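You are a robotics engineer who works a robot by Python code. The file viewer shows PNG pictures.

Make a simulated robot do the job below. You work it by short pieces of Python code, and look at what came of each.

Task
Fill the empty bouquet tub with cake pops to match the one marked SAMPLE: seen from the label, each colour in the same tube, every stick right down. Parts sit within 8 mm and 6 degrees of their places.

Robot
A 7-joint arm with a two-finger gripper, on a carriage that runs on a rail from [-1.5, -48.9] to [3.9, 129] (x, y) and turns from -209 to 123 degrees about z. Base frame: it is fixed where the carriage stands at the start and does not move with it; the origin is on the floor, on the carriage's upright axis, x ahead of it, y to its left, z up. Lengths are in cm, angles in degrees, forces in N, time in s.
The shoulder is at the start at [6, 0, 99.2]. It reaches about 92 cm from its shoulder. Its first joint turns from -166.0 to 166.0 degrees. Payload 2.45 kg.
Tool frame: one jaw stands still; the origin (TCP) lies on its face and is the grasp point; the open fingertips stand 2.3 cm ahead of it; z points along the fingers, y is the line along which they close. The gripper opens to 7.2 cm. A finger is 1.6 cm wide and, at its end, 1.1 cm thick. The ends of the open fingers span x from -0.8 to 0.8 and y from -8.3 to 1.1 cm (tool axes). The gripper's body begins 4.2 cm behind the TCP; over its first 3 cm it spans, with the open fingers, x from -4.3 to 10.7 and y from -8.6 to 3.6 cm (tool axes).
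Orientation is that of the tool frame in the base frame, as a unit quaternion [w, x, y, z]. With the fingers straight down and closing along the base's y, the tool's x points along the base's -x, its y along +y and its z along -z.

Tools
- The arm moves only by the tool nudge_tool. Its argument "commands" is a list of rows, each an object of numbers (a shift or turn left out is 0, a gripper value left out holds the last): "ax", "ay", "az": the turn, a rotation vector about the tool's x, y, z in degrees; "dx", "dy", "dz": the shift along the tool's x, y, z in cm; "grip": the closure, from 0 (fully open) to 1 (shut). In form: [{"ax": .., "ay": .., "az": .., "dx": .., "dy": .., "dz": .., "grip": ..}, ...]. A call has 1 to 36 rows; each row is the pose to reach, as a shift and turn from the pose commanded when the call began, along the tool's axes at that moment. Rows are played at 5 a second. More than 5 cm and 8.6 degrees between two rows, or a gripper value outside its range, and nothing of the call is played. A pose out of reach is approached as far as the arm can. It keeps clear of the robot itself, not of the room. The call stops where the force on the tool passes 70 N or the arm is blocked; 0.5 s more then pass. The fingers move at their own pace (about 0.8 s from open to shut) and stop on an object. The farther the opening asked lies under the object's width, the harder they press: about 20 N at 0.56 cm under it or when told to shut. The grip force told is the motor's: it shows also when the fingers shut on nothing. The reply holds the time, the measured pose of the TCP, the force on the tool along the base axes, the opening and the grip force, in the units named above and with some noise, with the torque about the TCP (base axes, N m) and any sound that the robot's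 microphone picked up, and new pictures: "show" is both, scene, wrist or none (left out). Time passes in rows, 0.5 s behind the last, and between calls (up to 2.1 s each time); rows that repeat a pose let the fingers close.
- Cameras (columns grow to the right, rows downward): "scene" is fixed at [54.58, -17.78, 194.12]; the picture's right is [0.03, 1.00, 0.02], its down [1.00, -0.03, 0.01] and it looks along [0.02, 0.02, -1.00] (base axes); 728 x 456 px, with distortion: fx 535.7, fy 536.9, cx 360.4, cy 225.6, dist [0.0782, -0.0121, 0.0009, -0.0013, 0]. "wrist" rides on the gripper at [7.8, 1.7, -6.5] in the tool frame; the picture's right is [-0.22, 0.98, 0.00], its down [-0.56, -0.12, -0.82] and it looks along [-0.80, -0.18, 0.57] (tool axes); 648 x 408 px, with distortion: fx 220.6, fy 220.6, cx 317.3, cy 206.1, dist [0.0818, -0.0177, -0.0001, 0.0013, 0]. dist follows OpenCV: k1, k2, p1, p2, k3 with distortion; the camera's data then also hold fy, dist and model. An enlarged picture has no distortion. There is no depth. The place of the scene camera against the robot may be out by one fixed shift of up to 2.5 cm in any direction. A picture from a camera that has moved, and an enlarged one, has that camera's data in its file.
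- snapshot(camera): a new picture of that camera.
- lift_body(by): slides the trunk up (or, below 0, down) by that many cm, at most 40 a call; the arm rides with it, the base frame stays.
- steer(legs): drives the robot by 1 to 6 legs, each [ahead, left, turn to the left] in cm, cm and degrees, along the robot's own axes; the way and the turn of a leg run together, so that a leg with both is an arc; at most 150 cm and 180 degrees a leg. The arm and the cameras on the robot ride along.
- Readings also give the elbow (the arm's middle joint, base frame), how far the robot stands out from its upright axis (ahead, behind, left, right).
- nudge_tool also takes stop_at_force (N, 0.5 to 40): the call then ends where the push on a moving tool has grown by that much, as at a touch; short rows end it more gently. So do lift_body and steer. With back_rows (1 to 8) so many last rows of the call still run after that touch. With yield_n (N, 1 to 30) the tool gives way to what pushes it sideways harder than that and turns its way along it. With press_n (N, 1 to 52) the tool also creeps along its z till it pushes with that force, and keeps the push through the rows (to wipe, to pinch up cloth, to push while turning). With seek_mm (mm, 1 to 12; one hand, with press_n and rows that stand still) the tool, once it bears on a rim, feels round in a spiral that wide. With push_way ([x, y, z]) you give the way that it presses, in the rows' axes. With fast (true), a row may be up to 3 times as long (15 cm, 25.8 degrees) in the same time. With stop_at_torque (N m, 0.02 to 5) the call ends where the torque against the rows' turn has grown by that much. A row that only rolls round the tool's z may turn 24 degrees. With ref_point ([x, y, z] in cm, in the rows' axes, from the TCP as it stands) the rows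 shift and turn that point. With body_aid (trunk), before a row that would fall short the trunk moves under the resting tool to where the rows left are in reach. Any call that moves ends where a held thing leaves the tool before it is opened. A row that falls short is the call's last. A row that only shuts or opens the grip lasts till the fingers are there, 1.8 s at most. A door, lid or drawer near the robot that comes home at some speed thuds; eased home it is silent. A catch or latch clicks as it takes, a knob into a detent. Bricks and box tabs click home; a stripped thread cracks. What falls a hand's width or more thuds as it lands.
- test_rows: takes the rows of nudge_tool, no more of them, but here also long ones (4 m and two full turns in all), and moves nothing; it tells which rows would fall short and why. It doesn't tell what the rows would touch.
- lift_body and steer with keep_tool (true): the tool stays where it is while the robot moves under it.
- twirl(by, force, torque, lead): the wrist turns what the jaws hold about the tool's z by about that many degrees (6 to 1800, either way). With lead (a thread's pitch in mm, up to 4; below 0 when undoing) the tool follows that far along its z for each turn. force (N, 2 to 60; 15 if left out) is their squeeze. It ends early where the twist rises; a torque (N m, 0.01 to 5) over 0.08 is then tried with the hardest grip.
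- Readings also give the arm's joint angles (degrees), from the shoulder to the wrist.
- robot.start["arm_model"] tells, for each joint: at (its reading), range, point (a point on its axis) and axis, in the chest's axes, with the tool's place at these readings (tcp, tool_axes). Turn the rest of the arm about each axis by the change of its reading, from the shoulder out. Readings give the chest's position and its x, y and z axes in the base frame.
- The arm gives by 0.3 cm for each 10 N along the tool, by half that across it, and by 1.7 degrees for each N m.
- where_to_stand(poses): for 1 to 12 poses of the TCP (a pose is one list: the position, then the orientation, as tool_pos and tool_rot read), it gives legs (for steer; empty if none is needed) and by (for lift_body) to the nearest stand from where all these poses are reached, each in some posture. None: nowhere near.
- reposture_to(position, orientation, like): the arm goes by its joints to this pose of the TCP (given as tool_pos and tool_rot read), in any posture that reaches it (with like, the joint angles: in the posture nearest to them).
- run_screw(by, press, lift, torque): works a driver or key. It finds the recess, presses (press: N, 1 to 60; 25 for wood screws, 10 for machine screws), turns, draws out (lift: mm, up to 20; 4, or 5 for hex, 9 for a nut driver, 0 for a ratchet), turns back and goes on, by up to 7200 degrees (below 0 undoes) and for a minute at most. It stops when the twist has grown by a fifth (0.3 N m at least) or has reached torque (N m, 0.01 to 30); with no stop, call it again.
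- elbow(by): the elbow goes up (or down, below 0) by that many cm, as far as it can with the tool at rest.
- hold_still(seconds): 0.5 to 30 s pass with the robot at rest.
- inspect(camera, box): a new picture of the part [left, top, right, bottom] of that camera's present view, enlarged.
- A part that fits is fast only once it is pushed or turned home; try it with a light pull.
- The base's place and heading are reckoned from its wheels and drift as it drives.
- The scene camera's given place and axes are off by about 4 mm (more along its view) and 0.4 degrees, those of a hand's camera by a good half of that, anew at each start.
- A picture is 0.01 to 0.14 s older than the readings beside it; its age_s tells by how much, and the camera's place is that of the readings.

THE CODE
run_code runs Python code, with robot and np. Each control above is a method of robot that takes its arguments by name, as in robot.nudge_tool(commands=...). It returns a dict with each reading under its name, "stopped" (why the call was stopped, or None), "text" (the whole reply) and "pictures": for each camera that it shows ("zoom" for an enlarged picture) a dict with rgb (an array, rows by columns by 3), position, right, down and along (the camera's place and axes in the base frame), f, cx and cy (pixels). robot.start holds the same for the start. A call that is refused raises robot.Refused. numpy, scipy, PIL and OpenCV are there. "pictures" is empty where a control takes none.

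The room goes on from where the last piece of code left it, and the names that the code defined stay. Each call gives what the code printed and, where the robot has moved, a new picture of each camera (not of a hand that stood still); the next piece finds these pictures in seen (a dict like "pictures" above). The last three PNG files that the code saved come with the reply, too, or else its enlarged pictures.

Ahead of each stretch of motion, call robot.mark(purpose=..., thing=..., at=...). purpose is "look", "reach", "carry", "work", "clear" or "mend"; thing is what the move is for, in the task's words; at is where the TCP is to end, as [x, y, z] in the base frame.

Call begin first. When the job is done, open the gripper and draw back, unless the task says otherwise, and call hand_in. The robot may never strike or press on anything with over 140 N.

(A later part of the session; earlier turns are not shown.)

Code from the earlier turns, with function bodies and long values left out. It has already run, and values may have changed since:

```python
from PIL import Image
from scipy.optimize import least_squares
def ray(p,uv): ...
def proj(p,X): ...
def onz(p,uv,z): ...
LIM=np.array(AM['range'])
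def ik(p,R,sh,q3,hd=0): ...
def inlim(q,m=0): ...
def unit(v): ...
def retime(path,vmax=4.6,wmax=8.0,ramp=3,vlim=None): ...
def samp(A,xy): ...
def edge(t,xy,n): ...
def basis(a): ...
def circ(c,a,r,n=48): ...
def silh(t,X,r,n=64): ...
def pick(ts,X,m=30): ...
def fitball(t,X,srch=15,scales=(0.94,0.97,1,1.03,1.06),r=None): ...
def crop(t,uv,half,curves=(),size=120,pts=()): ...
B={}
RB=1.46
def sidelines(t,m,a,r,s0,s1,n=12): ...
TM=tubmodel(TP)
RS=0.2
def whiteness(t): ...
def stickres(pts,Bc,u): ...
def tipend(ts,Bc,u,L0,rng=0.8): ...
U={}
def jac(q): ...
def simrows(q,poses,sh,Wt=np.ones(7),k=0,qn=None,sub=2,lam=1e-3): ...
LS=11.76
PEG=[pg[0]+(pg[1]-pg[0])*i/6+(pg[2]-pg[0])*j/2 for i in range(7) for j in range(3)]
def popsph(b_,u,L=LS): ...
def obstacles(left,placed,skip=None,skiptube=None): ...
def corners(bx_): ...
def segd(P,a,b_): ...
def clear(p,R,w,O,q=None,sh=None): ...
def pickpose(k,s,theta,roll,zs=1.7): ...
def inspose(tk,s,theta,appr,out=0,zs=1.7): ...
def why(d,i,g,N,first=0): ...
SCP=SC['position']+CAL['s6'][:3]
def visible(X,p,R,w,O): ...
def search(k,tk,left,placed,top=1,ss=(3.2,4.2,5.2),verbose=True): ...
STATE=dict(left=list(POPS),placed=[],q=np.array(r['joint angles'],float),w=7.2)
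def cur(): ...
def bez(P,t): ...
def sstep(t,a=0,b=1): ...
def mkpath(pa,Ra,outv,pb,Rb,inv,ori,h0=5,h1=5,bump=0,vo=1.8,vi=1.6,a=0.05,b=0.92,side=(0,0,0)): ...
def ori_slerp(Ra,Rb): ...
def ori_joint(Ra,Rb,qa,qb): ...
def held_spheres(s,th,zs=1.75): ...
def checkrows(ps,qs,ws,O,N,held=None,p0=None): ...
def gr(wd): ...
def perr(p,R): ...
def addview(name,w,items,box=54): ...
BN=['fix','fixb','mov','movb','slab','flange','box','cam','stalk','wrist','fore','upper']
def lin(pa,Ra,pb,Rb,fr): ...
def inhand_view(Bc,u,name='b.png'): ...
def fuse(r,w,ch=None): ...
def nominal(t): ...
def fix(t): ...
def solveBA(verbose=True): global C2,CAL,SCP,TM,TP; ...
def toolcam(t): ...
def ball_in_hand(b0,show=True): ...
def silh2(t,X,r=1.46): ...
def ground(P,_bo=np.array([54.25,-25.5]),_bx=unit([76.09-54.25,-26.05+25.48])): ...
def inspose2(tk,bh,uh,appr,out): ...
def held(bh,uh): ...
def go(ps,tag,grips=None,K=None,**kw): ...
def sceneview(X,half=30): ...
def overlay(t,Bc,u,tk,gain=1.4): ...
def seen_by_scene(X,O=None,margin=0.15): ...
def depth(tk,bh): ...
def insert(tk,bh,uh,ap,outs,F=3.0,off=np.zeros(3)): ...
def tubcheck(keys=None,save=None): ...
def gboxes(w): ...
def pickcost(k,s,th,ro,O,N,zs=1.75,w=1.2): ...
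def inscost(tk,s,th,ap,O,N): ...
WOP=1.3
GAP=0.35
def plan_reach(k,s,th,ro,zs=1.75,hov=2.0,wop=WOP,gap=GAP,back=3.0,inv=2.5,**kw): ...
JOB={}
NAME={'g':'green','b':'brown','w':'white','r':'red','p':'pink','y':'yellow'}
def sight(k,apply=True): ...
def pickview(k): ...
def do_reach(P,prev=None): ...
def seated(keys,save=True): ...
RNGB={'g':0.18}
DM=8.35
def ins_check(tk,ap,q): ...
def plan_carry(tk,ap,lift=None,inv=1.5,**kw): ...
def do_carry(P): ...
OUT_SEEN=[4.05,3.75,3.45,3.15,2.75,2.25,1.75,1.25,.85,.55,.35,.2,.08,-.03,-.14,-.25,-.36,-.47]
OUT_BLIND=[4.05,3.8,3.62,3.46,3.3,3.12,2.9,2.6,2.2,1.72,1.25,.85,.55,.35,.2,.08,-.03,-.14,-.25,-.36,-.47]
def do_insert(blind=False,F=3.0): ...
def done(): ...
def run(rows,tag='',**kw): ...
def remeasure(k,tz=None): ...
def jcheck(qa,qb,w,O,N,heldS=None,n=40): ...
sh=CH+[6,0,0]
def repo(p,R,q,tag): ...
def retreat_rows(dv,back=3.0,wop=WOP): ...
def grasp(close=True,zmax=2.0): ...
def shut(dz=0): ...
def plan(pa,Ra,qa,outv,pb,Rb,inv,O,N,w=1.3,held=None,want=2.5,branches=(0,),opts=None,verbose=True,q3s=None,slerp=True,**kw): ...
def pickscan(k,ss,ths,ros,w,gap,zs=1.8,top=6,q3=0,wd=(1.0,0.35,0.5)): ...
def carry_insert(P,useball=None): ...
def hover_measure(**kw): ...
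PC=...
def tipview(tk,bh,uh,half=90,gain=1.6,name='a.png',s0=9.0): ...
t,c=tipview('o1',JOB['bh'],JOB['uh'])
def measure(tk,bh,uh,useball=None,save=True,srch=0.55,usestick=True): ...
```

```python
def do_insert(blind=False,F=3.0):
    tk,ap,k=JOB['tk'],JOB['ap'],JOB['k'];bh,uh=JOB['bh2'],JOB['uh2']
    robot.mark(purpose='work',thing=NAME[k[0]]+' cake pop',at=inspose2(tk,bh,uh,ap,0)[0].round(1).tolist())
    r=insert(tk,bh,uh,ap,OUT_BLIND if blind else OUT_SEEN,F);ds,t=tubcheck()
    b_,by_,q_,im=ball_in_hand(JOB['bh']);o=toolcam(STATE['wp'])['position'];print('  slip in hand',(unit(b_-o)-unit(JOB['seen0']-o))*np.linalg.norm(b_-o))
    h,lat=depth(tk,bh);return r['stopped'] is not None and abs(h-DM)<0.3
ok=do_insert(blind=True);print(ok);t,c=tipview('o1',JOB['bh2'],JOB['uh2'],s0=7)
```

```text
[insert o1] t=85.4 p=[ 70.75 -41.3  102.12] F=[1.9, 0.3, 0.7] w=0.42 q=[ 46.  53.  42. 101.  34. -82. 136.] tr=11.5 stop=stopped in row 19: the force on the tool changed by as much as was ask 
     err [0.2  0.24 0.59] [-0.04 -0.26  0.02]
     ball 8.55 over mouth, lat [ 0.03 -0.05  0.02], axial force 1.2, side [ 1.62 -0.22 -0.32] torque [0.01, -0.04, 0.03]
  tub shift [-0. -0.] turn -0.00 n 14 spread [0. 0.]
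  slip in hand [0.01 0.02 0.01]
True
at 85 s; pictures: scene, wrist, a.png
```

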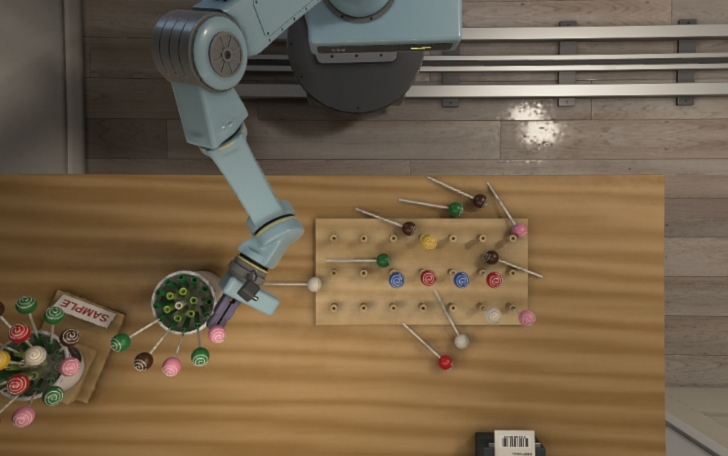

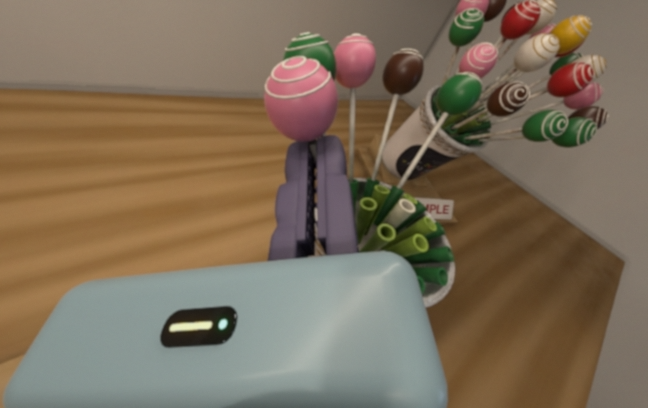

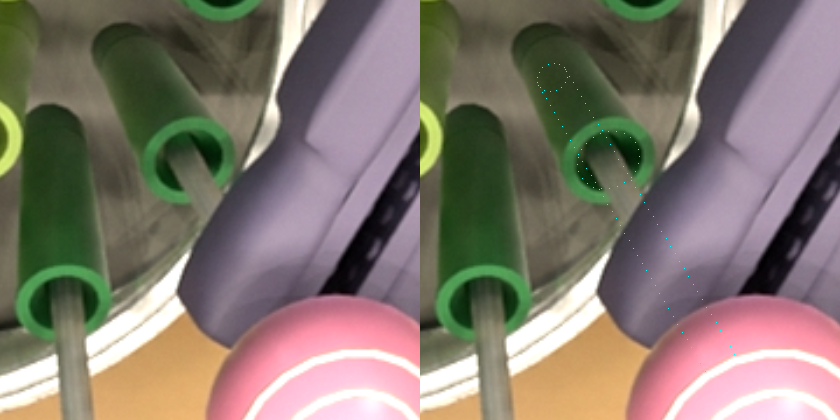

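```python
done()
def inscost(tk,s,th,ap,O,N):
    cl=9;wy=''
    for out in (0,2.2,4.4):
        p,R=inspose(tk,s,th,ap,out,1.7);sol=ik(p,R,sh,0)
        if not sol or sol[0][3]<30 or not (inlim(sol[0],8) or inlim(sol[1],8)): return None
        q=sol[0];d,i,g=clear(p,R,1.1 if out==0 else .4,O,q,sh);m=min(d[:4].min()+.4,d[4:].min(),g.min()-1)
        if m<cl: cl=m;wy=why(d,i,g,N) if d.min()<g.min()-1 else 'ground %.1f'%g.min()
    m_,a=TM[tk];vis=visible(m_+1.2*a,p,R,.4,np.vstack([O,[*(m_+(.9+LS)*a),RB]]))
    return max(0,2.0-cl)**2+0.3*(vis<0.2)+abs(ap)*0.002,cl,wy,vis,q
def pickcost(k,s,th,ro,O,N,zs=1.78,w=1.1):
    p,R=pickpose(k,s,th,ro,zs);sol=ik(p,R,sh,0)
    if not sol or sol[0][3]<27: return None
    q=sol[0];d,i,g=clear(p+R[:,1]*.1,R,w,O,q,sh);gf=min(g[:4]);df=d[:4].min();db=min(d[4:].min(),g[4:].min())
    st=U[k][2]>.9
    return max(0,1.8-db)**2+12*max(0,0.35-gf)**2+3*max(0,0.8-df)**2+abs(ro)*(0.002 if st else 0.006)+abs(th-(68 if st else 80))*0.004+0.05*(s-2.8),db,why(d,i,g,N,4),gf,df,q
def trial(seq,ss=(2.8,3.6,4.6,5.6)):
    left=list(STATE['left']);placed=list(STATE['placed'])
    for k_,tk_ in seq: search(k_,tk_,left,placed,ss=ss);left.remove(k_);placed.append(tk_)
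trial([('w1','i2'),('r3','i1'),('r1','i3')][:2]+[('yel','c'),('r1','i3'),('g3','o6'),('b1','o7'),('r2','i5')][:3]+[('b1','o7'),('w2','i4'),('b2','o0')])
print();trial([('w2','i2'),('r3','i3')])
print();trial([('r2','i1'),('w','i2'),('r3','i3'),('yel','c'),('w2','i0'),('b3','o0')])
```

```text
w1->i2 cost 0.02 s 2.8 th 80 roll 0 [cam-peg 4.7 db 4.7 gf 1.21 df 5.0 q567 [-18.  66.  61.]] appr 10 [fix-@o4 2.3 vis 0.9 q [65. 65. 53. 73.]]
r3->i1 cost 0.97 s 3.6 th 100 roll -10 [slab-peg 1.5 db 1.5 gf 0.33 df 2.7 q567 [-21.  73. 123.]] appr 30 [box-tube 1.2 vis 0.3 q [68. 73. 84. 31.]]
yel->c cost 0.03 s 2.8 th 70 roll 0 [slab-g4 6.9 db 6.9 gf 7.95 df 4.8 q567 [-178.   64.  -22.]] appr 10 [mov-@i1 1.5 vis 1.5 q [80. 75. 53. 55.]]
r1->i3 cost 0.38 s 2.8 th 70 roll 0 [slab-bl1 4.1 db 4.1 gf 7.97 df 2.9 q567 [-179.   58.  -20.]] appr 20 [mov-@c 1.4 vis -1.0 q [54. 55. 77. 72.]]
g3->o6 cost 2.68 s 2.8 th 85 roll -20 [flange-bl1 1.2 db 1.2 gf -0.03 df 0.4 q567 [-5. 20. 88.]] appr 0 [mov-@i3 1.9 vis 0.7 q [73. 94. 62. 65.]]
b1->o7 cost 0.00 s 2.8 th 80 roll 0 [cam-bl2 2.3 db 2.3 gf 0.41 df 0.8 q567 [-11.  44. 107.]] appr 0 [fix-@o6 2.3 vis 2.4 q [ 87. 102.  78.  41.]]
w2->i4 cost 1.74 s 2.8 th 100 roll 25 [slab-w 0.9 db 0.9 gf 0.12 df 2.7 q567 [  3.  89. 128.]] appr 0 [mov-@c 1.7 vis 1.5 q [ 95. 115.  94.   7.]]
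b2->o0 cost 0.01 s 2.8 th 80 roll 0 [cam-peg 3.4 db 3.4 gf 0.58 df 0.7 q567 [-16.  47. 133.]] appr 0 [fix-@o1 2.4 vis 0.9 q [107. 133.  55. -25.]]

w2->i2 cost 1.74 s 2.8 th 100 roll 25 [slab-w 0.9 db 0.9 gf 0.12 df 2.7 q567 [  3.  89. 128.]] appr 10 [box-tube 1.8 vis 1.6 q [75. 96. 63. 39.]]
r3->i3 cost 1.12 s 5.6 th 90 roll -15 [slab-peg 1.2 db 1.2 gf 0.24 df 4.6 q567 [-35.  82. 126.]] appr 30 [mov-tube 1.4 vis 1.9 q [58. 72. 94. 46.]]

r2->i1 cost 0.05 s 2.8 th 70 roll 0 [slab-bl2 3.8 db 3.8 gf 7.92 df 3.1 q567 [-155.   51.  -31.]] appr 20 [mov-@o1 1.8 vis 0.3 q [68. 50. 55. 69.]]
w->i2 cost 0.17 s 2.8 th 75 roll -20 [slab-ps 2.3 db 2.3 gf 7.97 df 2.3 q567 [-131.   63.  -52.]] appr 20 [mov-@i1 1.3 vis 0.8 q [51. 48. 70. 79.]]
r3->i3 cost 1.12 s 5.6 th 90 roll -15 [slab-peg 1.2 db 1.2 gf 0.24 df 3.6 q567 [-35.  82. 126.]] appr 30 [mov-tube 1.4 vis 1.9 q [58. 72. 94. 46.]]
yel->c cost 0.03 s 2.8 th 70 roll 0 [slab-g4 6.9 db 6.9 gf 7.95 df 4.8 q567 [-178.   64.  -22.]] appr 10 [mov-@i1 1.5 vis 1.5 q [80. 75. 53. 55.]]
w2->i0 cost 0.98 s 2.8 th 100 roll 20 [fore-r1 2.3 db 2.3 gf 0.17 df 2.7 q567 [  1.  83. 131.]] appr -30 [box-tub 1.9 vis -0.5 q [107. 154.  94. -40.]]
b3->o0 cost 0.72 s 2.8 th 80 roll -5 [slab-ps 1.6 db 1.6 gf 0.28 df 0.4 q567 [-16.  74. -66.]] appr 0 [fixb-@i0 2.0 vis 0.9 q [107. 133.  55. -25.]]
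at 85 s; pictures: none, as the robot has not moved
```

```python
Bn,u=remeasure('w1')
P1=plan_reach('w1',2.9,80,0,zs=1.6,branches=(0,1),q3s=(0,20,40),verbose=5,inv=2.5,want=2.5)
print([(round(float(c[0]),1),c[1]) for c in P1['cs']]);print(P1['qs'][::2].round());Image.new('RGB',(8,8)).save('a.png')
```

```text
w1: moved [-0. -0.  0.] turned -0.2 q 0.83 n 23 med 0.5
   slerp h4,4,0 rows 21 free 4.0 fix-@o1 min 0.42 fix-@o1 lim 33 dq 11 q4min 68 q [ 17.  52.   9.  69. -28.  69.  65.]
   joint0/0 h4,4,0 rows 21 free 4.0 fix-@o1 min 0.42 fix-@o1 lim 33 dq 11 q4min 68 q [ 19.  53.  12.  69. -30.  70.  67.]
   joint0/20 h4,4,0 rows 21 free 4.1 fix-@o1 min 0.43 fix-@o1 lim 33 dq 11 q4min 68 q [ 27.  55.  29.  69. -47.  73.  75.]
   joint0/40 h4,4,0 rows 22 free 4.0 fix-@o1 min 0.42 fix-@o1 lim 33 dq 13 q4min 68 q [ 33.  59.  43.  69. -62.  79.  80.]
   joint1/40 h4,4,0 rows 27 free 4.3 fix-@o1 min 0.42 fix-@o1 lim 17 dq 10 q4min 67 q [ 42.  72.  73.  69. 143. -98. -36.]
[(0.4, 'fix-@o1'), (1.3, 'fix-@o1'), (3.2, 'fix-@o1'), (4.0, 'fix-@o1'), (4.5, 'fix-@o1'), (5.2, 'fix-@o1'), (5.9, 'fix-tub'), (6.4, 'fix-tub'), (6.9, 'fix-tub'), (7.6, 'fix-tub'), (8.2, 'slab-@o1'), (7.8, 'slab-@o1'), (7.5, 'slab-@o1'), (7.0, 'mov-w1'), (6.4, 'mov-w1'), (5.7, 'mov-w1'), (5.0, 'mov-w1'), (3.8, 'fix-w1'), (1.6, 'fix-w1'), (0.9, 'fix-w1'), (0.8, 'fix-w1')]
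[[ 46.  52.  42. 103.  34. -84. 137.]
 [ 48.  50.  43. 111.  36. -87. 138.]
 [ 48.  44.  40. 114.  28. -67. 127.]
 [ 47.  40.  37. 113.  20. -46. 116.]
 [ 44.  37.  33. 109.  14. -23. 104.]
 [ 38.  35.  25. 103.   9.  -1.  93.]
 [ 30.  36.  17.  94.  -1.  21.  86.]
 [ 24.  40.  13.  85. -12.  42.  79.]
 [ 20.  46.  10.  74. -23.  63.  69.]
 [ 17.  51.   9.  68. -28.  71.  64.]
 [ 17.  52.   9.  69. -28.  69.  65.]]
at 85 s; pictures: a.png
```

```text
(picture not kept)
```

```python
def reach_grasp(P,close=True):
    prev=STATE['placed'][-1]
    r=do_reach(P);e,im=sight(JOB['k']);seated([prev]);tubcheck()
    if np.linalg.norm(e)<0.3 and r['stopped'] is None: return grasp(close) is not None
    pickview(JOB['k']);print('HOLD: look first');return False
def carries(tk,aps,want=2.3,**kw):
    kw.setdefault('branches',(0,1));kw.setdefault('q3s',(float(np.clip(STATE['q'][2],-20,20)),));kw.setdefault('opts',[(5,5,0),(9,9,3),(13,13,8)])
    return {ap:plan_carry(tk,ap,want=want,verbose=1,**kw) for ap in aps}
if reach_grasp(P1): PC=carries('i2',(0,10,20))
```

```text
[reach w1] t=90.6 p=[ 67.82 -28.77  89.22] F=[0.1, 0.0, -0.8] w=1.29 q=[ 17.  52.   9.  70. -28.  69.  65.] tr=11.5 stop=None 
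     err [-0.29  0.01 -0.16] [-0.1   0.39  0.23]
  sight w1: expected [ 2.86 -0.36  3.  ] off [0.03 0.16 0.05] size-range -0.35 q 0.67
  seated o1: off [ 0.21  0.28 -0.03] |0.35| scale 1.016 q 0.69
  tub shift [-0. -0.] turn 0.00 n 14 spread [0. 0.]
[down w1] t=91.9 p=[ 68.18 -28.77  87.34] F=[-0.2, 0.0, 1.0] w=1.29 q=[ 17.  54.   9.  70. -27.  67.  66.] tr=11.5 stop=None 
     err [ 0.14  0.   -0.04] [-0.22  0.02 -0.11]
  sight w1: expected [ 2.85 -0.53  1.08] off [ 0.04 -0.06  0.01] size-range -0.31 q 0.69
  stick crosses the fingers at [ 0.   -0.58  1.59] dir [ 0.98 -0.   -0.17]
[close w1] t=92.5 p=[ 67.75 -28.76  87.35] F=[0.2, 0.5, 0.1] w=0.4 q=[ 17.  53.   9.  71. -27.  66.  66.] tr=11.5 stop=None 
     err [ 0.03  0.04 -0.02] [-0.1  -0.03 -0.08]
  in hand: expected [ 2.87 -0.13  1.07] seen [ 3.05 -0.07  0.84] q 0.58 -> [ 2.93 -0.11  1.03] theta 79.9
   slerp h13,13,8 rows 20 free 3.0 pop-@o1 min 0.49 pop-ground lim 45 dq 12 q4min 47 q [54. 47. 35. 73. 47. 20. 92.]
    ap 0 in 2.2 fix-@o4, out 2.3 fix-@o4, lim 63 vis 0.1
   slerp h13,13,8 rows 20 free 2.9 pop-@o1 min 0.47 pop-ground lim 36 dq 10 q4min 38 q [53. 50. 33. 66. 41. 37. 87.]
    ap 10 in 2.1 fix-@o4, out 2.2 fix-@o4, lim 64 vis 0.8
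   slerp h13,13,8 rows 19 free 2.7 pop-@o1 min 0.49 pop-ground lim 13 dq 12 q4min 15 q [54. 55. 35. 56. 30. 52. 86.]
    ap 20 in 2.1 fix-@o4, out 2.1 fix-@o4, lim 54 vis 1.9
at 93 s; pictures: scene, wrist, b.png, a.png
```

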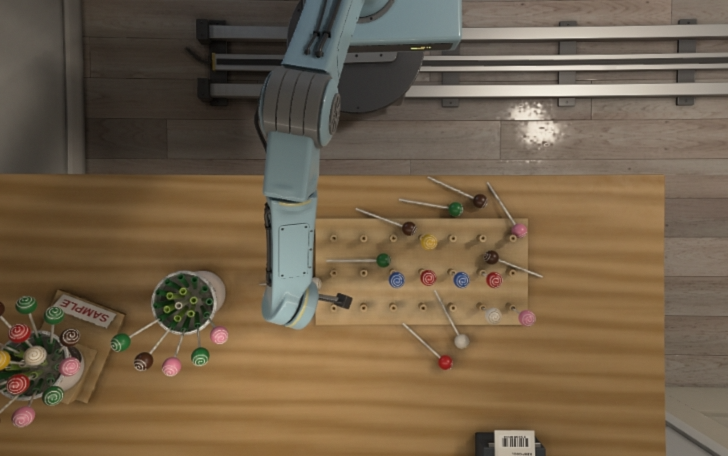

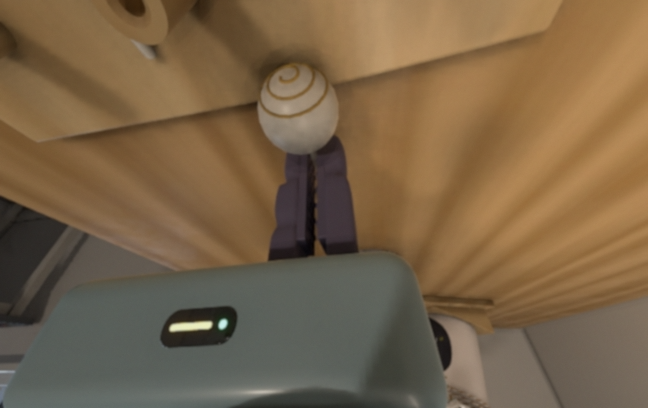

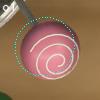

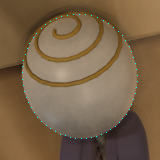

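```python
def plan(pa,Ra,qa,outv,pb,Rb,inv,O,N,w=1.3,held=None,want=2.5,branches=(0,),opts=None,verbose=True,q3s=None,slerp=True,side=(0,0,0),**kw):
    cands=[];oris=[('slerp',ori_slerp(Ra,Rb))] if slerp else []
    for br in branches:
      for q3 in (q3s or [np.clip(qa[2],-20,20)]):
        sol=ik(pb,Rb,sh,q3)
        if sol and inlim(sol[br],-10): oris.append((f'joint{br}/{q3:.0f}',ori_joint(Ra,Rb,qa,sol[br])))
    for nm,ori in oris:
        for op in (opts or [(4,4,0),(7,7,0),(10,10,4),(14,14,8)]):
            h0,h1,bump=op[:3];sd=np.array(op[3] if len(op)>3 else side,float);k2=dict(kw);k2.update(op[4] if len(op)>4 else {})
            path,vl=mkpath(pa,Ra,np.array(outv,float),pb,Rb,np.array(inv,float),ori,h0,h1,bump,side=sd,**k2);ps=retime(path,4.7,8.2,2.5,vl);ps[-1]=(pb,Rb)
            qs=simrows(qa,ps,sh,sub=2,lam=0.01);lm=np.minimum(qs-LIM[:,0],LIM[:,1]-qs).min();dq=np.abs(np.diff(np.vstack([qa,qs]),axis=0)).max()
            ws=np.full(len(ps),w) if np.isscalar(w) else w(len(ps))
            mids=[((ps[i][0]+ps[i+1][0])/2,ori_slerp(ps[i][1],ps[i+1][1])(.5)) for i in range(len(ps)-1)];cs=checkrows(ps,qs,ws,O,N,held);cm=checkrows(mids,(qs[1:]+qs[:-1])/2,ws,O,N,held)
            free=[c for c,(p,R) in zip(cs+cm,ps+mids) if np.linalg.norm(p-pa)>np.linalg.norm(outv)+2 and np.linalg.norm(p-pb)>np.linalg.norm(inv)+2] or [(9,'')]
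            cl=min(free);mn=min(cs+cm);cost=len(ps)+20*max(0,want-cl[0])**2+3*max(0,8-lm)+1.5*max(0,dq-14)+0.1*max(0,abs(qs[-1][2])-25)+100*max(0,.1-mn[0])+2*max(0,22-qs[:,3].min())+0.02*np.linalg.norm(np.diff([p for p,R in ps],axis=0),axis=1).sum()
            cands.append(dict(cost=cost,ps=ps,qs=qs,cs=cs,ws=ws,cl=cl[0],lm=lm,dq=dq,txt=f'{nm} {op} rows {len(ps)} free {cl[0]:.1f} {cl[1]} min {mn[0]:.2f} {mn[1]} lim {lm:.0f} dq {dq:.0f} q4min {qs[:,3].min():.0f} q {qs[-1].round()}'))
            if cl[0]>=want and mn[0]>.1: break
    cands.sort(key=lambda c:c['cost'])
    if verbose:
        for c in cands[:verbose]: print('  ',c['txt'])
    return cands[0]
CARRY_OPTS=[(5,3,0,(-6,0,0)),(6,3,4,(-14,0,0)),(8,4,6,(-22,-4,0)),(9,5,8,(-28,-8,0)),(12,10,8,(-12,0,0)),(15,14,10,(-6,0,0))]
def carries(tk,aps,want=2.3,**kw):
    kw.setdefault('branches',(0,1));kw.setdefault('q3s',(float(np.clip(STATE['q'][2],-20,20)),));kw.setdefault('opts',CARRY_OPTS)
    return {ap:plan_carry(tk,ap,want=want,verbose=1,**kw) for ap in aps}
RNGB.update(w=0.28,p=0.2,b=0.12,g=0.15,r=0.15,y=0.2)
PC=carries('i2',(10,15))
```

```text
joint0/9 (8, 4, 6, (-22, -4, 0)) rows 18 free 2.6 pop-tube min 0.49 pop-ground lim 61 dq 7 q4min 63 q [50. 49. 25. 66. 49. 40. 82.]
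    ap 10 in 2.1 fix-@o4, out 2.2 fix-@o4, lim 64 vis 0.8
   joint0/9 (8, 4, 6, (-22, -4, 0)) rows 18 free 2.6 pop-tube min 0.48 pop-ground lim 56 dq 6 q4min 58 q [50. 51. 24. 61. 44. 49. 81.]
    ap 15 in 2.1 fix-@o4, out 2.1 fix-@o4, lim 59 vis 1.4
at 93 s; pictures: none, as the robot has not moved
```

```python
def carry_insert(P,useball=None):
    r=do_carry(P)
    if r['stopped'] is not None: return False
    dB=np.linalg.norm(JOB['bh2']-JOB['bh']);du=np.degrees(np.linalg.norm(JOB['uh2']-JOB['uh']))
    if dB>0.27 or du>0.9 or abs(STATE['w']-0.39)>.15 or JOB['slip']>0.1: print('HOLD: look first');return False
    ok=do_insert(blind=JOB['nlow']<4);print('home' if ok else 'NOT HOME');return ok
ok=carry_insert(PC[15])
```

```text
[carry w1] t=96.4 p=[ 72.27 -50.68 108.46] F=[0.6, 0.1, -0.6] w=0.4 q=[49. 50. 23. 61. 46. 49. 80.] tr=11.5 stop=None 
     err [ 0.04 -0.06  0.01] [-0.1  -0.14 -0.14]
  slip in hand [-0.01 -0.01 -0.01] range 0.03 q 0.56
  measure i2: ball yes stick n 26 cap True score 3.7 tr [-0.17 -0.07] dB tool [0.04 0.05 0.03] du [-0.15  0.08 -0.8 ] tip h 0.95 lat [ 0.23 -0.02 -0.06] ang 0.89
[insert i2] t=100.1 p=[ 71.17 -50.38 104.34] F=[0.0, -0.1, 0.7] w=0.4 q=[52. 52. 27. 68. 48. 45. 76.] tr=11.6 stop=stopped in row 16: the force on the tool changed by as much as was ask 
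     err [ 0.16 -0.03  0.52] [ 0.15  0.17 -0.22]
     ball 8.42 over mouth, lat [ 0.04 -0.01 -0.01], axial force 0.7, side [-0.16 -0.06  0.04] torque [-0.02, -0.06, 0.02]
  tub shift [-0.  0.] turn -0.02 n 2 spread [0. 0.]
  slip in hand [-0.03 -0.02 -0.02]
home
at 100 s; pictures: scene, wrist, h.png
```

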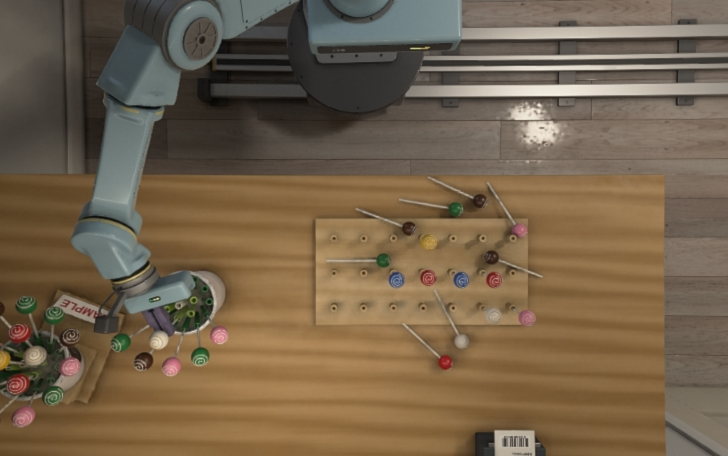

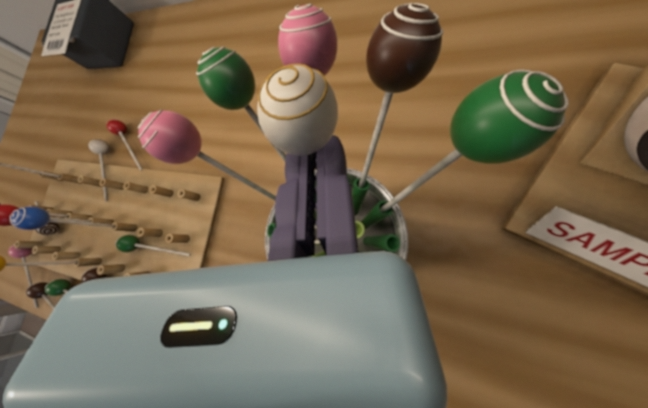

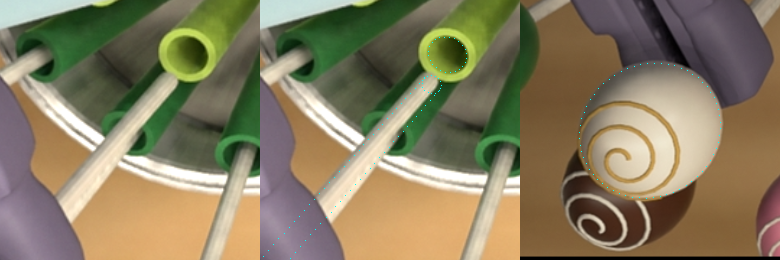

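```python
done()
Bn,u=remeasure('r3')
pickscan('r3',(2.7,3.0,3.5),range(88,106,2),range(-18,1,2),1.2,0.3,zs=1.75,q3=15,wd=(1.3,.3,.8),top=6)
O2,N2=obstacles(STATE['left'],STATE['placed'],None,'i1')
for s_ in (2.7,3.3):
  for th in (92,96,100): print(s_,th,[(ap,)+(lambda c:(c[2],round(float(c[3]),1)) if c else ())(inscost('i1',s_,th,ap,O2,N2)) for ap in (-20,0,15,30)])
Image.new('RGB',(8,8)).save('a.png')
```

```text
r3: moved [0. 0. 0.] turned -0.1 q 0.70 n 24 med 0.0
r3 s 3.5 th 104 ro -4: body 2.29 (slab-peg 2.3) ground 0.45 finger 2.80 q [ 27. -30.  76. 122.] [-167.  -76.  -16.]
r3 s 3.0 th 104 ro -6: body 1.95 (slab-peg 2.0) ground 0.41 finger 2.56 q [ 27. -31.  74. 123.] [-170.  -74.  -15.]
r3 s 3.5 th 104 ro -6: body 1.96 (slab-peg 2.0) ground 0.39 finger 2.81 q [ 32. -30.  71. 124.] [-170.  -71.  -16.]
r3 s 2.7 th 104 ro -8: body 1.68 (slab-peg 1.7) ground 0.36 finger 2.37 q [ 29. -32.  71. 125.] [-172.  -71.  -15.]
r3 s 3.5 th 102 ro -8: body 1.73 (slab-peg 1.7) ground 0.35 finger 2.75 q [ 30. -34.  73. 126.] [-173.  -73.  -14.]
r3 s 3.0 th 104 ro -8: body 1.63 (slab-peg 1.6) ground 0.35 finger 2.52 q [ 32. -31.  70. 126.] [-173.  -70.  -15.]
2.7 92 [(-20,), (0, 'fix-@i2 1.5', -0.7), (15, 'fix-@i2 1.6', -0.1), (30, 'fixb-@i2 1.3', 0.4)]
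2.7 96 [(-20, 'fix-@i2 1.6', 0.2), (0, 'fix-@i2 1.5', -0.7), (15, 'fix-@i2 1.6', -0.1), (30, 'fixb-@i2 1.3', 0.4)]
2.7 100 [(-20, 'box-tub 1.4', 0.2), (0, 'mov-@o1 1.7', -0.7), (15, 'mov-@o1 1.8', -0.2), (30, 'fixb-@i2 1.3', 0.4)]
3.3 92 [(-20,), (0, 'fix-@i2 1.5', -0.7), (15, 'fix-@i2 1.6', -0.2), (30, 'fixb-@i2 1.3', 0.4)]
3.3 96 [(-20, 'box-tub 1.5', 0.2), (0, 'box-tub 1.7', -0.7), (15, 'mov-@o1 1.9', -0.2), (30, 'fixb-@i2 1.3', 0.3)]
3.3 100 [(-20, 'box-tub 0.9', 0.2), (0, 'box-tub 1.1', -0.7), (15, 'box-tube 1.4', -0.3), (30, 'box-tube 1.5', 0.3)]
at 100 s; pictures: a.png
```

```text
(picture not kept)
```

```python
pickscan('r3',(3.0,),(102,),(-9,-10),1.2,0.3,zs=1.75,q3=15,wd=(1.3,.3,.8))
REACH_OPTS=[(3,5,2,(0,0,0)),(4,7,6,(-4,4,0)),(5,9,10,(-8,6,0)),(7,12,14,(-12,6,0)),(8,16,18,(-16,8,0))]
P1=plan_reach('r3',3.0,102,-10,zs=1.75,wop=1.2,gap=0.3,branches=(0,),q3s=(0,20),verbose=3,inv=2.5,want=2.3,opts=REACH_OPTS)
print([(round(float(c[0]),1),c[1]) for c in P1['cs']])
O,N=obstacles(STATE['left'],STATE['placed'],'r3');qg=simrows(P1['qs'][-1],[(JOB['pg'],JOB['Rg'])],sh)[-1];d,i,g=clear(JOB['pg'],JOB['Rg'],1.2,O,qg,sh);print(qg,[(BN[j],N[i[j]],round(float(d[j]),1)) for j in range(len(d))])
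```

```text
r3 s 3.0 th 102 ro -9: body 1.60 (slab-peg 1.6) ground 0.34 finger 2.42 q [ 28. -35.  73. 126.] [-174.  -73.  -13.]
r3 s 3.0 th 102 ro -10: body 1.44 (slab-peg 1.4) ground 0.31 finger 2.38 q [ 31. -35.  71. 127.] [-176.  -71.  -13.]
   joint0/20 (5, 9, 10, (-8, 6, 0)) rows 19 free 2.3 slab-w min 0.16 fix-@i2 lim 31 dq 8 q4min 33 q [-10.  70.  -3.  33. -16.  71. 121.]
   joint0/0 (5, 9, 10, (-8, 6, 0)) rows 19 free 2.3 slab-w min 0.16 fix-@i2 lim 31 dq 8 q4min 33 q [-10.  70.  -4.  33. -15.  71. 121.]
   slerp (5, 9, 10, (-8, 6, 0)) rows 19 free 2.2 slab-w min 0.16 fix-@i2 lim 31 dq 11 q4min 33 q [-11.  70.  -8.  33. -11.  71. 120.]
[(0.2, 'fix-@i2'), (0.8, 'fix-@i2'), (2.3, 'fix-@i2'), (4.1, 'fix-@i2'), (3.9, 'fix-@o1'), (4.7, 'fix-@o1'), (7.5, 'fixb-@o1'), (8.6, 'slab-@o1'), (11.0, 'slab-@o1'), (9.8, 'mov-bl1'), (6.9, 'mov-bl1'), (5.6, 'mov-bl1'), (5.3, 'slab-r1'), (3.5, 'slab-r1'), (3.0, 'slab-bl2'), (1.8, 'slab-w'), (1.7, 'slab-w'), (1.8, 'fix-r3'), (1.6, 'fix-r3')]
[-10.19  72.27  -2.99  30.45 -15.89  70.77 121.89] [('fix', 'w2', 4.4), ('fixb', 'w2', 4.6), ('mov', 'w2', 2.3), ('movb', 'w2', 2.2), ('slab', 'peg', 1.4), ('flange', 'peg', 5.4), ('box', 'peg', 4.3), ('cam', 'w2', 8.0), ('stalk', 'w2', 8.0), ('wrist', 'r1', 5.6), ('fore', 'r1', 2.3), ('upper', 'yel', 10.8)]
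at 100 s; pictures: none, as the robot has not moved
```

```python
def plan_reach(k,s,th,ro,zs=1.75,hov=2.0,wop=WOP,gap=GAP,back=3.0,inv=2.5,invv=None,wrel=None,**kw):
    pg_,Rg=pickpose(k,s,th,ro,zs);O,N=obstacles(STATE['left'],STATE['placed'],k)
    O=np.vstack([O,[*B[k],RB]]);N=N+[k];wrel=wrel or min(wop,1.1)
    p0,R0_=STATE['p'],STATE['R'];p1=p0+R0_@np.array([0,(wrel-.4)/2-.03,-0.3]);ph=pg_+Rg@np.array([0,gap,-hov])
    P=plan(p1,R0_,STATE['q'],-R0_[:,2]*back,ph,Rg,-Rg[:,2]*inv if invv is None else np.array(invv,float),O,N,w=wop,**kw)
    P['ps']=[(p0,R0_),(p1,R0_)]+P['ps'];n=len(P['ps']);P['grips']=[gr(wrel if i<7 else wop) for i in range(n)]
    if abs(wop-wrel)<0.32: P['grips']=[gr(wop)]*n
    JOB.clear();JOB.update(k=k,s=s,th=th,ro=ro,zs=zs,gap=gap,pg=pg_,Rg=Rg);return P
P1=plan_reach('r3',3.0,102,-10,zs=1.75,wop=1.2,wrel=1.2,gap=0.3,branches=(0,),q3s=(20,),verbose=2,invv=(-.2,-1.0,3),want=2.6,opts=REACH_OPTS)
print([(round(float(c[0]),1),c[1]) for c in P1['cs']])
```

```text
joint0/20 (5, 9, 10, (-8, 6, 0)) rows 19 free 2.6 fix-@i2 min 0.23 fix-@i2 lim 31 dq 8 q4min 33 q [-10.  70.  -3.  33. -16.  71. 122.]
   slerp (5, 9, 10, (-8, 6, 0)) rows 19 free 2.6 fix-@i2 min 0.23 fix-@i2 lim 31 dq 11 q4min 33 q [-11.  70.  -8.  33. -11.  71. 120.]
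[(0.2, 'fix-@i2'), (0.9, 'fix-@i2'), (2.3, 'fix-@i2'), (3.9, 'fix-@i2'), (3.6, 'fix-@o1'), (4.2, 'fix-@o1'), (6.7, 'fixb-@o1'), (7.7, 'slab-@o1'), (10.1, 'slab-@o1'), (10.7, 'mov-bl1'), (8.3, 'mov-bl1'), (7.1, 'slab-bl1'), (5.7, 'slab-r1'), (4.4, 'slab-r1'), (4.2, 'slab-w'), (2.9, 'slab-w'), (2.2, 'slab-w'), (1.8, 'mov-r3'), (1.6, 'fix-r3')]
at 100 s; pictures: none, as the robot has not moved
```

```python
if reach_grasp(P1): PC=carries('i1',(15,30),lift=np.array([-.2,-.8,3.2]),branches=(0,),want=2.4,opts=[(6,3,6,(-14,0,0)),(8,4,10,(-22,-4,0)),(10,5,14,(-28,-8,0)),(14,10,12,(-16,0,0)),(16,14,14,(-8,0,0))])
```

```text
[reach r3] t=104.9 p=[81.65 -2.32 89.15] F=[-0.4, -0.3, 0.4] w=1.19 q=[-11.  69.  -5.  34. -13.  70. 121.] tr=11.6 stop=None 
     err [-0.07  0.06  0.07] [ 0.15 -0.27  0.11]
  sight r3: expected [ 2.91 -0.45  4.43] off [0.04 0.03 0.02] size-range -0.15 q 0.61
  seated i2: off [0.34 0.11 0.04] |0.36| scale 1.019 q 0.66
  tub shift [-0.  0.] turn 0.02 n 13 spread [0. 0.]
[down r3] t=106.4 p=[82.14 -2.13 87.01] F=[-0.4, 0.3, -0.9] w=1.19 q=[-11.  72.  -5.  31. -13.  70. 121.] tr=11.6 stop=None 
     err [-0.12  0.1  -0.15] [ 0.14 -0.18  0.15]
  sight r3: expected [ 2.95 -0.38  2.34] off [-0.01  0.09  0.02] size-range -0.23 q 0.52
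  stick crosses the fingers at [ 0.   -0.3   1.72] dir [0.98 0.   0.21]
[close r3] t=107.2 p=[82.02 -1.99 87.07] F=[0.0, -0.7, 0.4] w=0.42 q=[-11.  72.  -5.  31. -13.  70. 121.] tr=11.6 stop=None 
     err [-0.05  0.05 -0.02] [-0.35 -0.15  0.03]
  in hand: expected [ 2.94 -0.13  2.34] seen [ 3.01 -0.09  2.17] q 0.52 -> [ 2.93 -0.12  2.32] theta 102.0
   joint0/-5 (8, 4, 10, (-22, -4, 0)) rows 20 free 2.5 pop-@o1 min 0.46 pop-ground lim 29 dq 11 q4min 31 q [62. 53. 44. 82. 85. 44. 18.]
    ap 15 in 1.4 box-tube, out 1.4 box-tube, lim 59 vis -0.2
   joint0/-5 (8, 4, 10, (-22, -4, 0)) rows 19 free 2.7 pop-@o1 min 0.48 pop-ground lim 29 dq 8 q4min 31 q [57. 56. 37. 69. 58. 62. 39.]
    ap 30 in 1.3 box-tube, out 1.3 box-tube, lim 58 vis 0.2
at 107 s; pictures: scene, wrist, b.png, a.png
```

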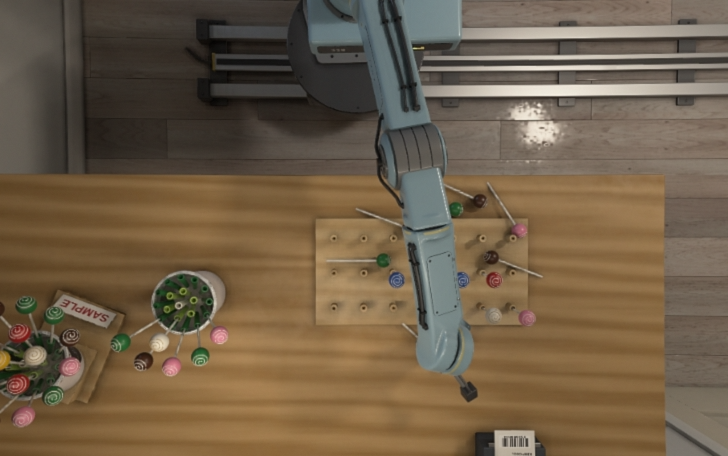

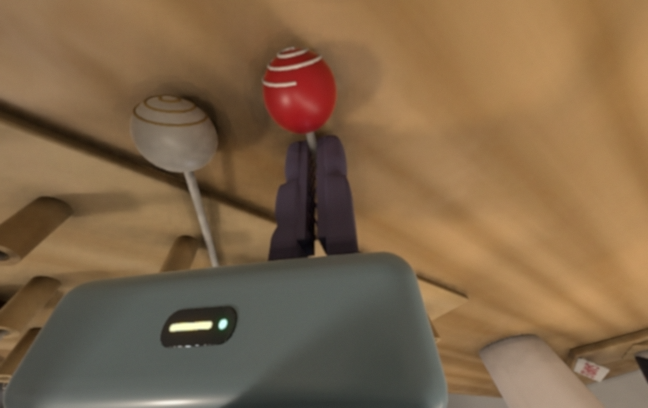

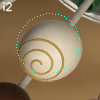

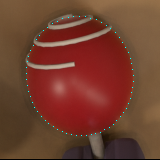

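```python
r=do_carry(PC[30])
```

```text
[carry r3] t=111.3 p=[ 70.94 -46.58 108.06] F=[0.4, -0.9, 0.5] w=0.42 q=[58. 57. 40. 68. 56. 60. 41.] tr=11.6 stop=None 
     err [ 0.19 -0.11  0.16] [ 0.19  0.15 -0.06]
  slip in hand [0.   0.01 0.  ] range 0.01 q 0.58
  measure i1: ball yes stick n 7 cap False score 5.1 tr [0.41 0.  ] dB tool [0.03 0.08 0.09] du [-0.31 -1.13  1.34] tip h 1.05 lat [ 0.07 -0.44  0.07] ang 1.71
at 111 s; pictures: scene, wrist, h.png
```

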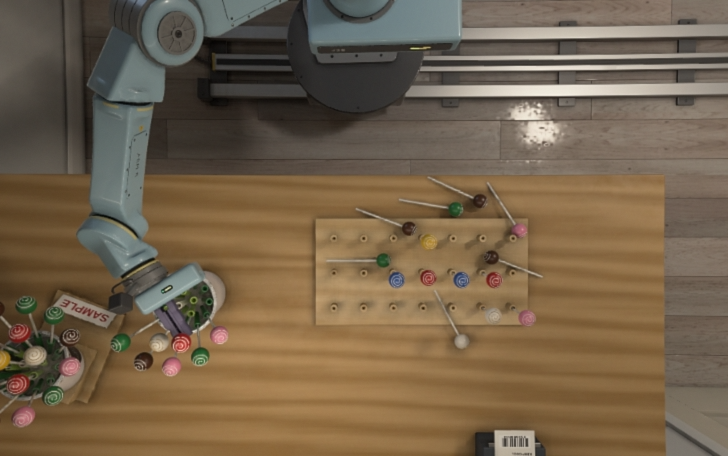

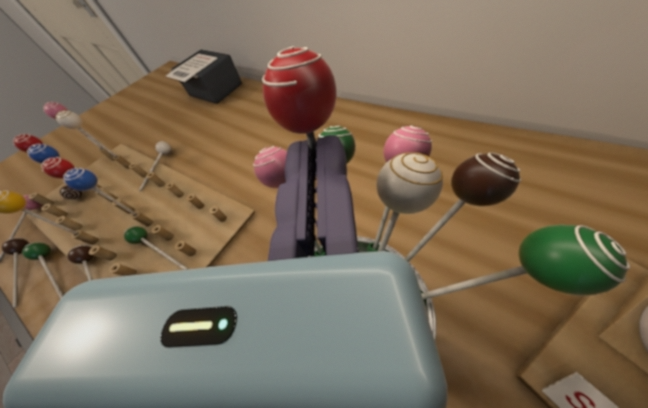

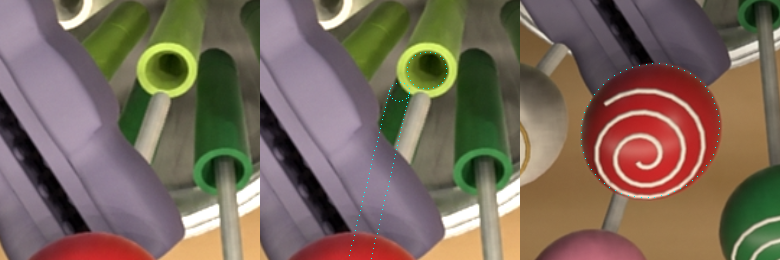

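```python
def measure(tk,bh,uh,useball=None,save=True,srch=0.5,usestick=True,usecap=None,mg=0.0):
    B_=STATE['p']+STATE['R']@bh;u0=STATE['R']@uh;m,a=TM[tk]
    t=sceneview(B_-7*u0,38);O,_=obstacles([],STATE['placed']);O=np.vstack([O,[*B_,RB]]);ob=None;rgb=t['rgb'].astype(np.float32)
    vis=np.mean([seen_by_scene(x+unit(SCP-B_)*1.5,O[:-1],-0.2) for x in circ(B_,SCP-B_,1.4,12)])
    tb=t if pick([t],B_,75) else sceneview(B_,38);Bc=B_.copy()
    if useball or (useball is None and vis>0.55):
        c_,s_,q_=fitball(tb,B_,12,(.97,1,1.03))
        if q_>0.4 and abs(s_-1)<.045: ob=ray(tb,c_);Bc=ob[0]+ob[1]*((B_-ob[0])@ob[1])
    tip0=Bc-LS*u0;v=unit(SCP-tip0);e=unit(np.cross(u0,v));f_=np.cross(v,e);f_*=np.sign(-f_@u0);ca=abs(u0@v)
    ss=np.array([s for s in np.linspace(4.5,LS-.1,36) if all(seen_by_scene(Bc-s*u0+o*e,O,mg) for o in (-.2,.2))]);cap=seen_by_scene(tip0,O,0.0) if usecap is None else usecap;tr=None;sc0=0
    if usestick and len(ss)>=4:
        ne=unit(np.diff(proj(t,np.array([tip0,tip0+.1*e])),axis=0)[0]);nf=unit(np.diff(proj(t,np.array([tip0,tip0+.1*f_])),axis=0)[0]);ph=np.radians(np.linspace(-65,65,9))
        def grey(X):
            c=samp(rgb,proj(t,X));return np.mean((c.min(1)/(c.max(1)+1)>0.68)&(c[:,0]>=c[:,1]-2)&(c[:,1]>c[:,2])&(c.max(1)>60))
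        def score(de,df,withcap):
            X=Bc-np.outer(ss,u0)+np.outer(ss/LS,de*e+df*f_)
            s1=[np.minimum(edge(t,proj(t,X+sg*.19*e),np.tile(ne,(len(X),1))),6) for sg in (1,-1)];s=np.sqrt(s1[0].mean()*s1[1].mean())
            s-=0.3*np.minimum(edge(t,proj(t,X),np.tile(ne,(len(X),1))),6).mean();s*=np.mean([grey(X+o*e) for o in (-.11,0,.11)])
            if withcap:
                D=np.outer(np.sin(ph),e)+max(ca,.3)*np.outer(np.cos(ph),f_);P=tip0+de*e+df*f_
                s+=0.7*np.minimum(edge(t,proj(t,P+.19*D),np.outer(np.sin(ph),ne)+np.outer(np.cos(ph),nf)),8).mean()*grey(P+.1*D)
            return s
        g=np.arange(-srch,srch+.001,.015);sc=np.array([score(x,0,False)-2*x*x for x in g]);de=g[sc.argmax()];sc0=sc.max();df=0
        if cap:
            g2=np.arange(-.45,.451,.015);s2=np.array([score(de,x,True)-3*x*x for x in g2]);df=g2[s2.argmax()]
        if sc0>1.2: tr=(de,df)
    e1,e2=basis(u0);sm=ss.mean() if len(ss) else 0
    def f(x):
        Bx=B_+x[:3];ux=unit(u0+x[3]*e1+x[4]*e2);r=[]
        if ob: r+=list(np.cross(Bx-ob[0],ob[1])/0.04)
        if tr:
            X=Bc-sm*u0+sm/LS*(tr[0]*e+tr[1]*f_);r.append((Bx-sm*ux-X)@e/0.02)
            if cap: r.append((Bx-LS*ux-(tip0+tr[0]*e+tr[1]*f_))@f_/0.06)
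        return np.r_[r,x[:3]/0.1,x[3:]/np.radians(0.6)]
    s=least_squares(f,np.zeros(5));Bc=B_+s.x[:3];u=unit(u0+s.x[3]*e1+s.x[4]*e2)
    tip=Bc-LS*u;h=(tip-m)@a;lat=tip-m-h*a;JOB['nlow']=int((ss>8).sum()) if tr else 0
    print(f'  measure {tk}: ball {"yes" if ob else "no"} stick n {len(ss)} cap {cap} score {sc0:.1f} tr {tr and np.round(tr,2)} dB tool {s.x[:3]@STATE["R"]} du {np.degrees(u-u0)@STATE["R"]} tip h {h:.2f} lat {lat} ang {np.degrees(np.arccos(u@a)):.2f}')
    if save:
        t2=dict(t);t2['rgb']=np.clip(t['rgb']*1.5,0,255).astype(np.uint8);c=proj(t,Bc-10*u)[0];cv=[proj(t,circ(m,a,.4,24)),proj(t,circ(Bc-LS*u,u,RS,16))]+[uv for uv,n in sidelines(t,Bc,u,RS,2,LS,40)]
        Image.fromarray(np.hstack([crop(t2,c,70,[],260),crop(t2,c,70,cv,260),crop(tb,proj(tb,Bc)[0],110,[silh(tb,Bc,RB)],260)])).save('h.png')
    return (Bc-STATE['p'])@STATE['R'],u@STATE['R'],t
hover_measure(usecap=True)
```

```text
slip in hand [0.   0.01 0.  ] range 0.01 q 0.59
  measure i1: ball yes stick n 11 cap True score 5.3 tr [-0.12 -0.07] dB tool [0.02 0.06 0.12] du [ 0.13  0.08 -0.64] tip h 1.05 lat [ 0.32  0.01 -0.06] ang 0.68
at 111 s; pictures: h.png
```

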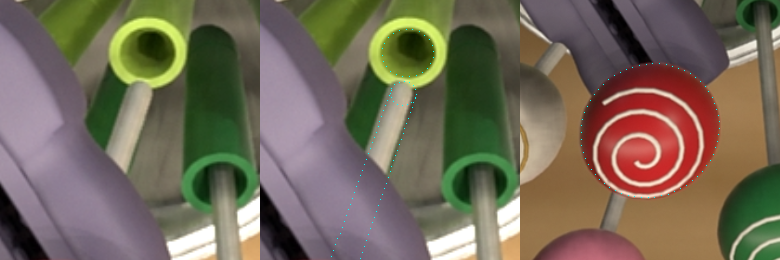

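```python
ok=do_insert(blind=False);print(ok)
if ok:
    done()
    for kk in ('yel','r2','r1','w','ps'):
        t=sceneview(B[kk],38);c_,s_,q_=fitball(t,B[kk],20,(.97,1,1.03));print(kk,onz(t,c_,B[kk][2])-B[kk],round(q_,2),end='; ')
    print()
    for ro in (-30,-15,0,15,30,45):
        p,R=pickpose('yel',3.0,72,ro,1.6);print(ro,[x.round() for q3 in (0,35) for x in ik(p,R,sh,q3)])
    O2,N2=obstacles(STATE['left'],STATE['placed'],None,'c')
    for th in (65,72,80): print(th,[(ap,)+(lambda c:(c[2],round(float(c[3]),1)) if c else ())(inscost('c',3,th,ap,O2,N2)) for ap in (-20,0,15,30)])
Image.new('RGB',(8,8)).save('a.png')
```

```text
[insert i1] t=115.2 p=[ 69.89 -47.34 103.84] F=[0.0, -0.1, 1.1] w=0.42 q=[60. 60. 40. 70. 56. 61. 36.] tr=11.5 stop=stopped in row 17: the force on the tool changed by as much as was ask 
     err [ 0.09 -0.    0.57] [-0.15  0.18 -0.02]
     ball 8.44 over mouth, lat [ 0.01 -0.09  0.02], axial force 1.0, side [-0.17 -0.29  0.08] torque [0.01, -0.01, 0.02]
  tub shift [-0.  0.] turn -0.00 n 3 spread [0. 0.]
  slip in hand [-0.01 -0.01 -0.01]
True
yel [0.01 0.02 0.  ] 0.73; r2 [-0.02 -0.01  0.  ] 0.55; r1 [-0.    0.01  0.  ] 0.87; w [0. 0. 0.] 0.5; ps [0. 0. 0.] 0.8; 
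-30 [array([ -29.,   37.,    0.,  122., -133.,   71.,  -40.]), array([-29.,  37.,   0., 122.,  87., -71., 180.]), array([  -2.,   43.,   35.,  122., -146.,   96.,  -59.]), array([ -2.,  43.,  35., 122.,  92., -96., 179.])]
-15 [array([ -24.,   35.,    0.,  129., -155.,   68.,  -30.]), array([ -24.,   35.,    0.,  129.,   63.,  -68., -173.]), array([   4.,   40.,   35.,  129., -160.,   87.,  -53.]), array([  4.,  40.,  35., 129.,  71., -87., 178.])]
0 [array([ -17.,   34.,    0.,  133., -180.,   68.,  -22.]), array([ -17.,   34.,    0.,  133.,   38.,  -68., -165.]), array([  11.,   39.,   35.,  133., -177.,   78.,  -47.]), array([ 11.,  39.,  35., 133.,  47., -78., 177.])]
15 [array([-10.,  33.,   0., 134., 155.,  69., -16.]), array([ -10.,   33.,    0.,  134.,   13.,  -69., -158.]), array([ 18.,  39.,  35., 134., 164.,  68., -40.]), array([ 18.,  39.,  35., 134.,  21., -68., 177.])]
30 [array([ -2.,  34.,   0., 132., 130.,  69., -10.]), array([  -2.,   34.,    0.,  132.,  -12.,  -69., -152.]), array([ 25.,  40.,  35., 132., 142.,  58., -29.]), array([  25.,   40.,   35.,  132.,   -7.,  -58., -179.])]
45 [array([  3.,  36.,   0., 126., 105.,  71.,  -3.]), array([   3.,   36.,    0.,  126.,  -35.,  -71., -143.]), array([ 30.,  42.,  35., 126., 116.,  50., -13.]), array([  30.,   42.,   35.,  126.,  -38.,  -50., -166.])]
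65 [(-20, 'mov-@i1 1.2', 0.4), (0, 'mov-@i1 1.4', 1.3), (15, 'mov-@i1 1.7', 1.4), (30, 'fix-@i2 1.6', 1.4)]
72 [(-20, 'mov-@i1 1.1', 0.4), (0, 'mov-@i1 1.4', 1.3), (15, 'mov-@i1 1.8', 1.4), (30, 'fix-@i2 1.7', 1.4)]
80 [(-20, 'mov-@i1 1.1', 0.3), (0, 'mov-@i1 1.4', 1.2), (15, 'mov-@i1 1.8', 1.4), (30, 'fix-@i2 1.7', 1.4)]
at 115 s; pictures: scene, wrist, a.png
```

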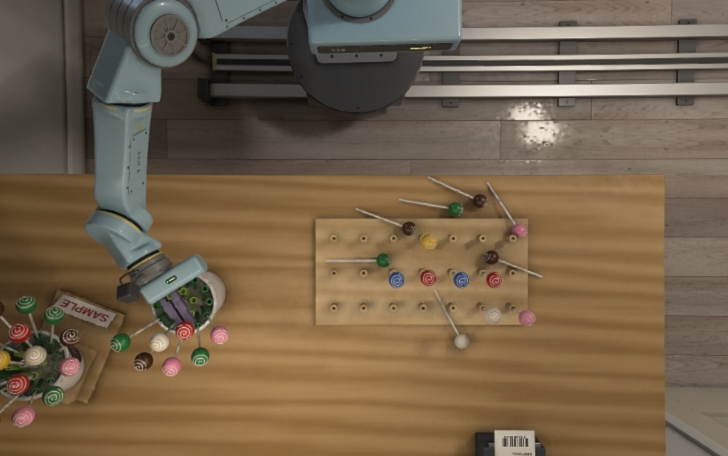

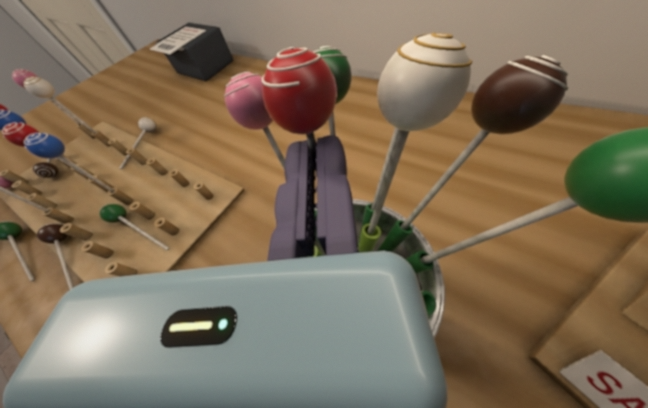

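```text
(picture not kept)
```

```python
for kk in ('yel','r1','r2','w','ps','bl1','bl2'):
    foot=B[kk]-U[kk]*(B[kk][2]-86.3)/U[kk][2];j=np.argmin([np.linalg.norm(foot[:2]-p[:2]) for p in PEG]);print(kk,(foot-PEG[j])[:2],end='; ')
print()
P1=plan_reach('yel',3.0,72,32,zs=1.55,wop=1.3,wrel=1.3,gap=0.4,hov=2.2,branches=(0,),q3s=(0,25),verbose=3,inv=2.5,want=2.6,opts=[(3,4,0,(-6,0,0)),(5,6,2,(-12,0,0)),(7,9,6,(-16,0,0))])
print([(round(float(c[0]),1),c[1]) for c in P1['cs']])
```

```text
yel [0.01 0.14]; r1 [0.05 0.1 ]; r2 [0.05 0.22]; w [0.19 0.14]; ps [0.22 0.21]; bl1 [-0.    0.18]; bl2 [0.06 0.18]; 
   slerp (3, 4, 0, (-6, 0, 0)) rows 16 free 3.6 box-tub min 0.41 fix-@i1 lim 8 dq 11 q4min 70 q [ 34.  41.  43. 134. 141.  54. -32.]
   joint0/25 (3, 4, 0, (-6, 0, 0)) rows 16 free 3.1 box-tub min 0.41 fix-@i1 lim 8 dq 12 q4min 70 q [ 35.  41.  43. 134. 141.  54. -32.]
   joint0/0 (3, 4, 0, (-6, 0, 0)) rows 16 free 3.2 box-tub min 0.41 fix-@i1 lim 9 dq 15 q4min 70 q [ 33.  40.  41. 134. 139.  55. -30.]
[(0.4, 'fix-@i1'), (1.5, 'fix-@i1'), (3.4, 'box-tub'), (4.2, 'box-tub'), (5.5, 'slab-tub'), (7.8, 'slab-tub'), (11.0, 'slab-tub'), (12.2, 'mov-peg'), (10.8, 'mov-peg'), (9.9, 'fix-peg'), (9.2, 'fix-peg'), (5.9, 'mov-yel'), (3.3, 'mov-yel'), (1.4, 'fix-yel'), (0.8, 'fix-yel'), (0.7, 'fix-yel')]
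at 115 s; pictures: none, as the robot has not moved
```

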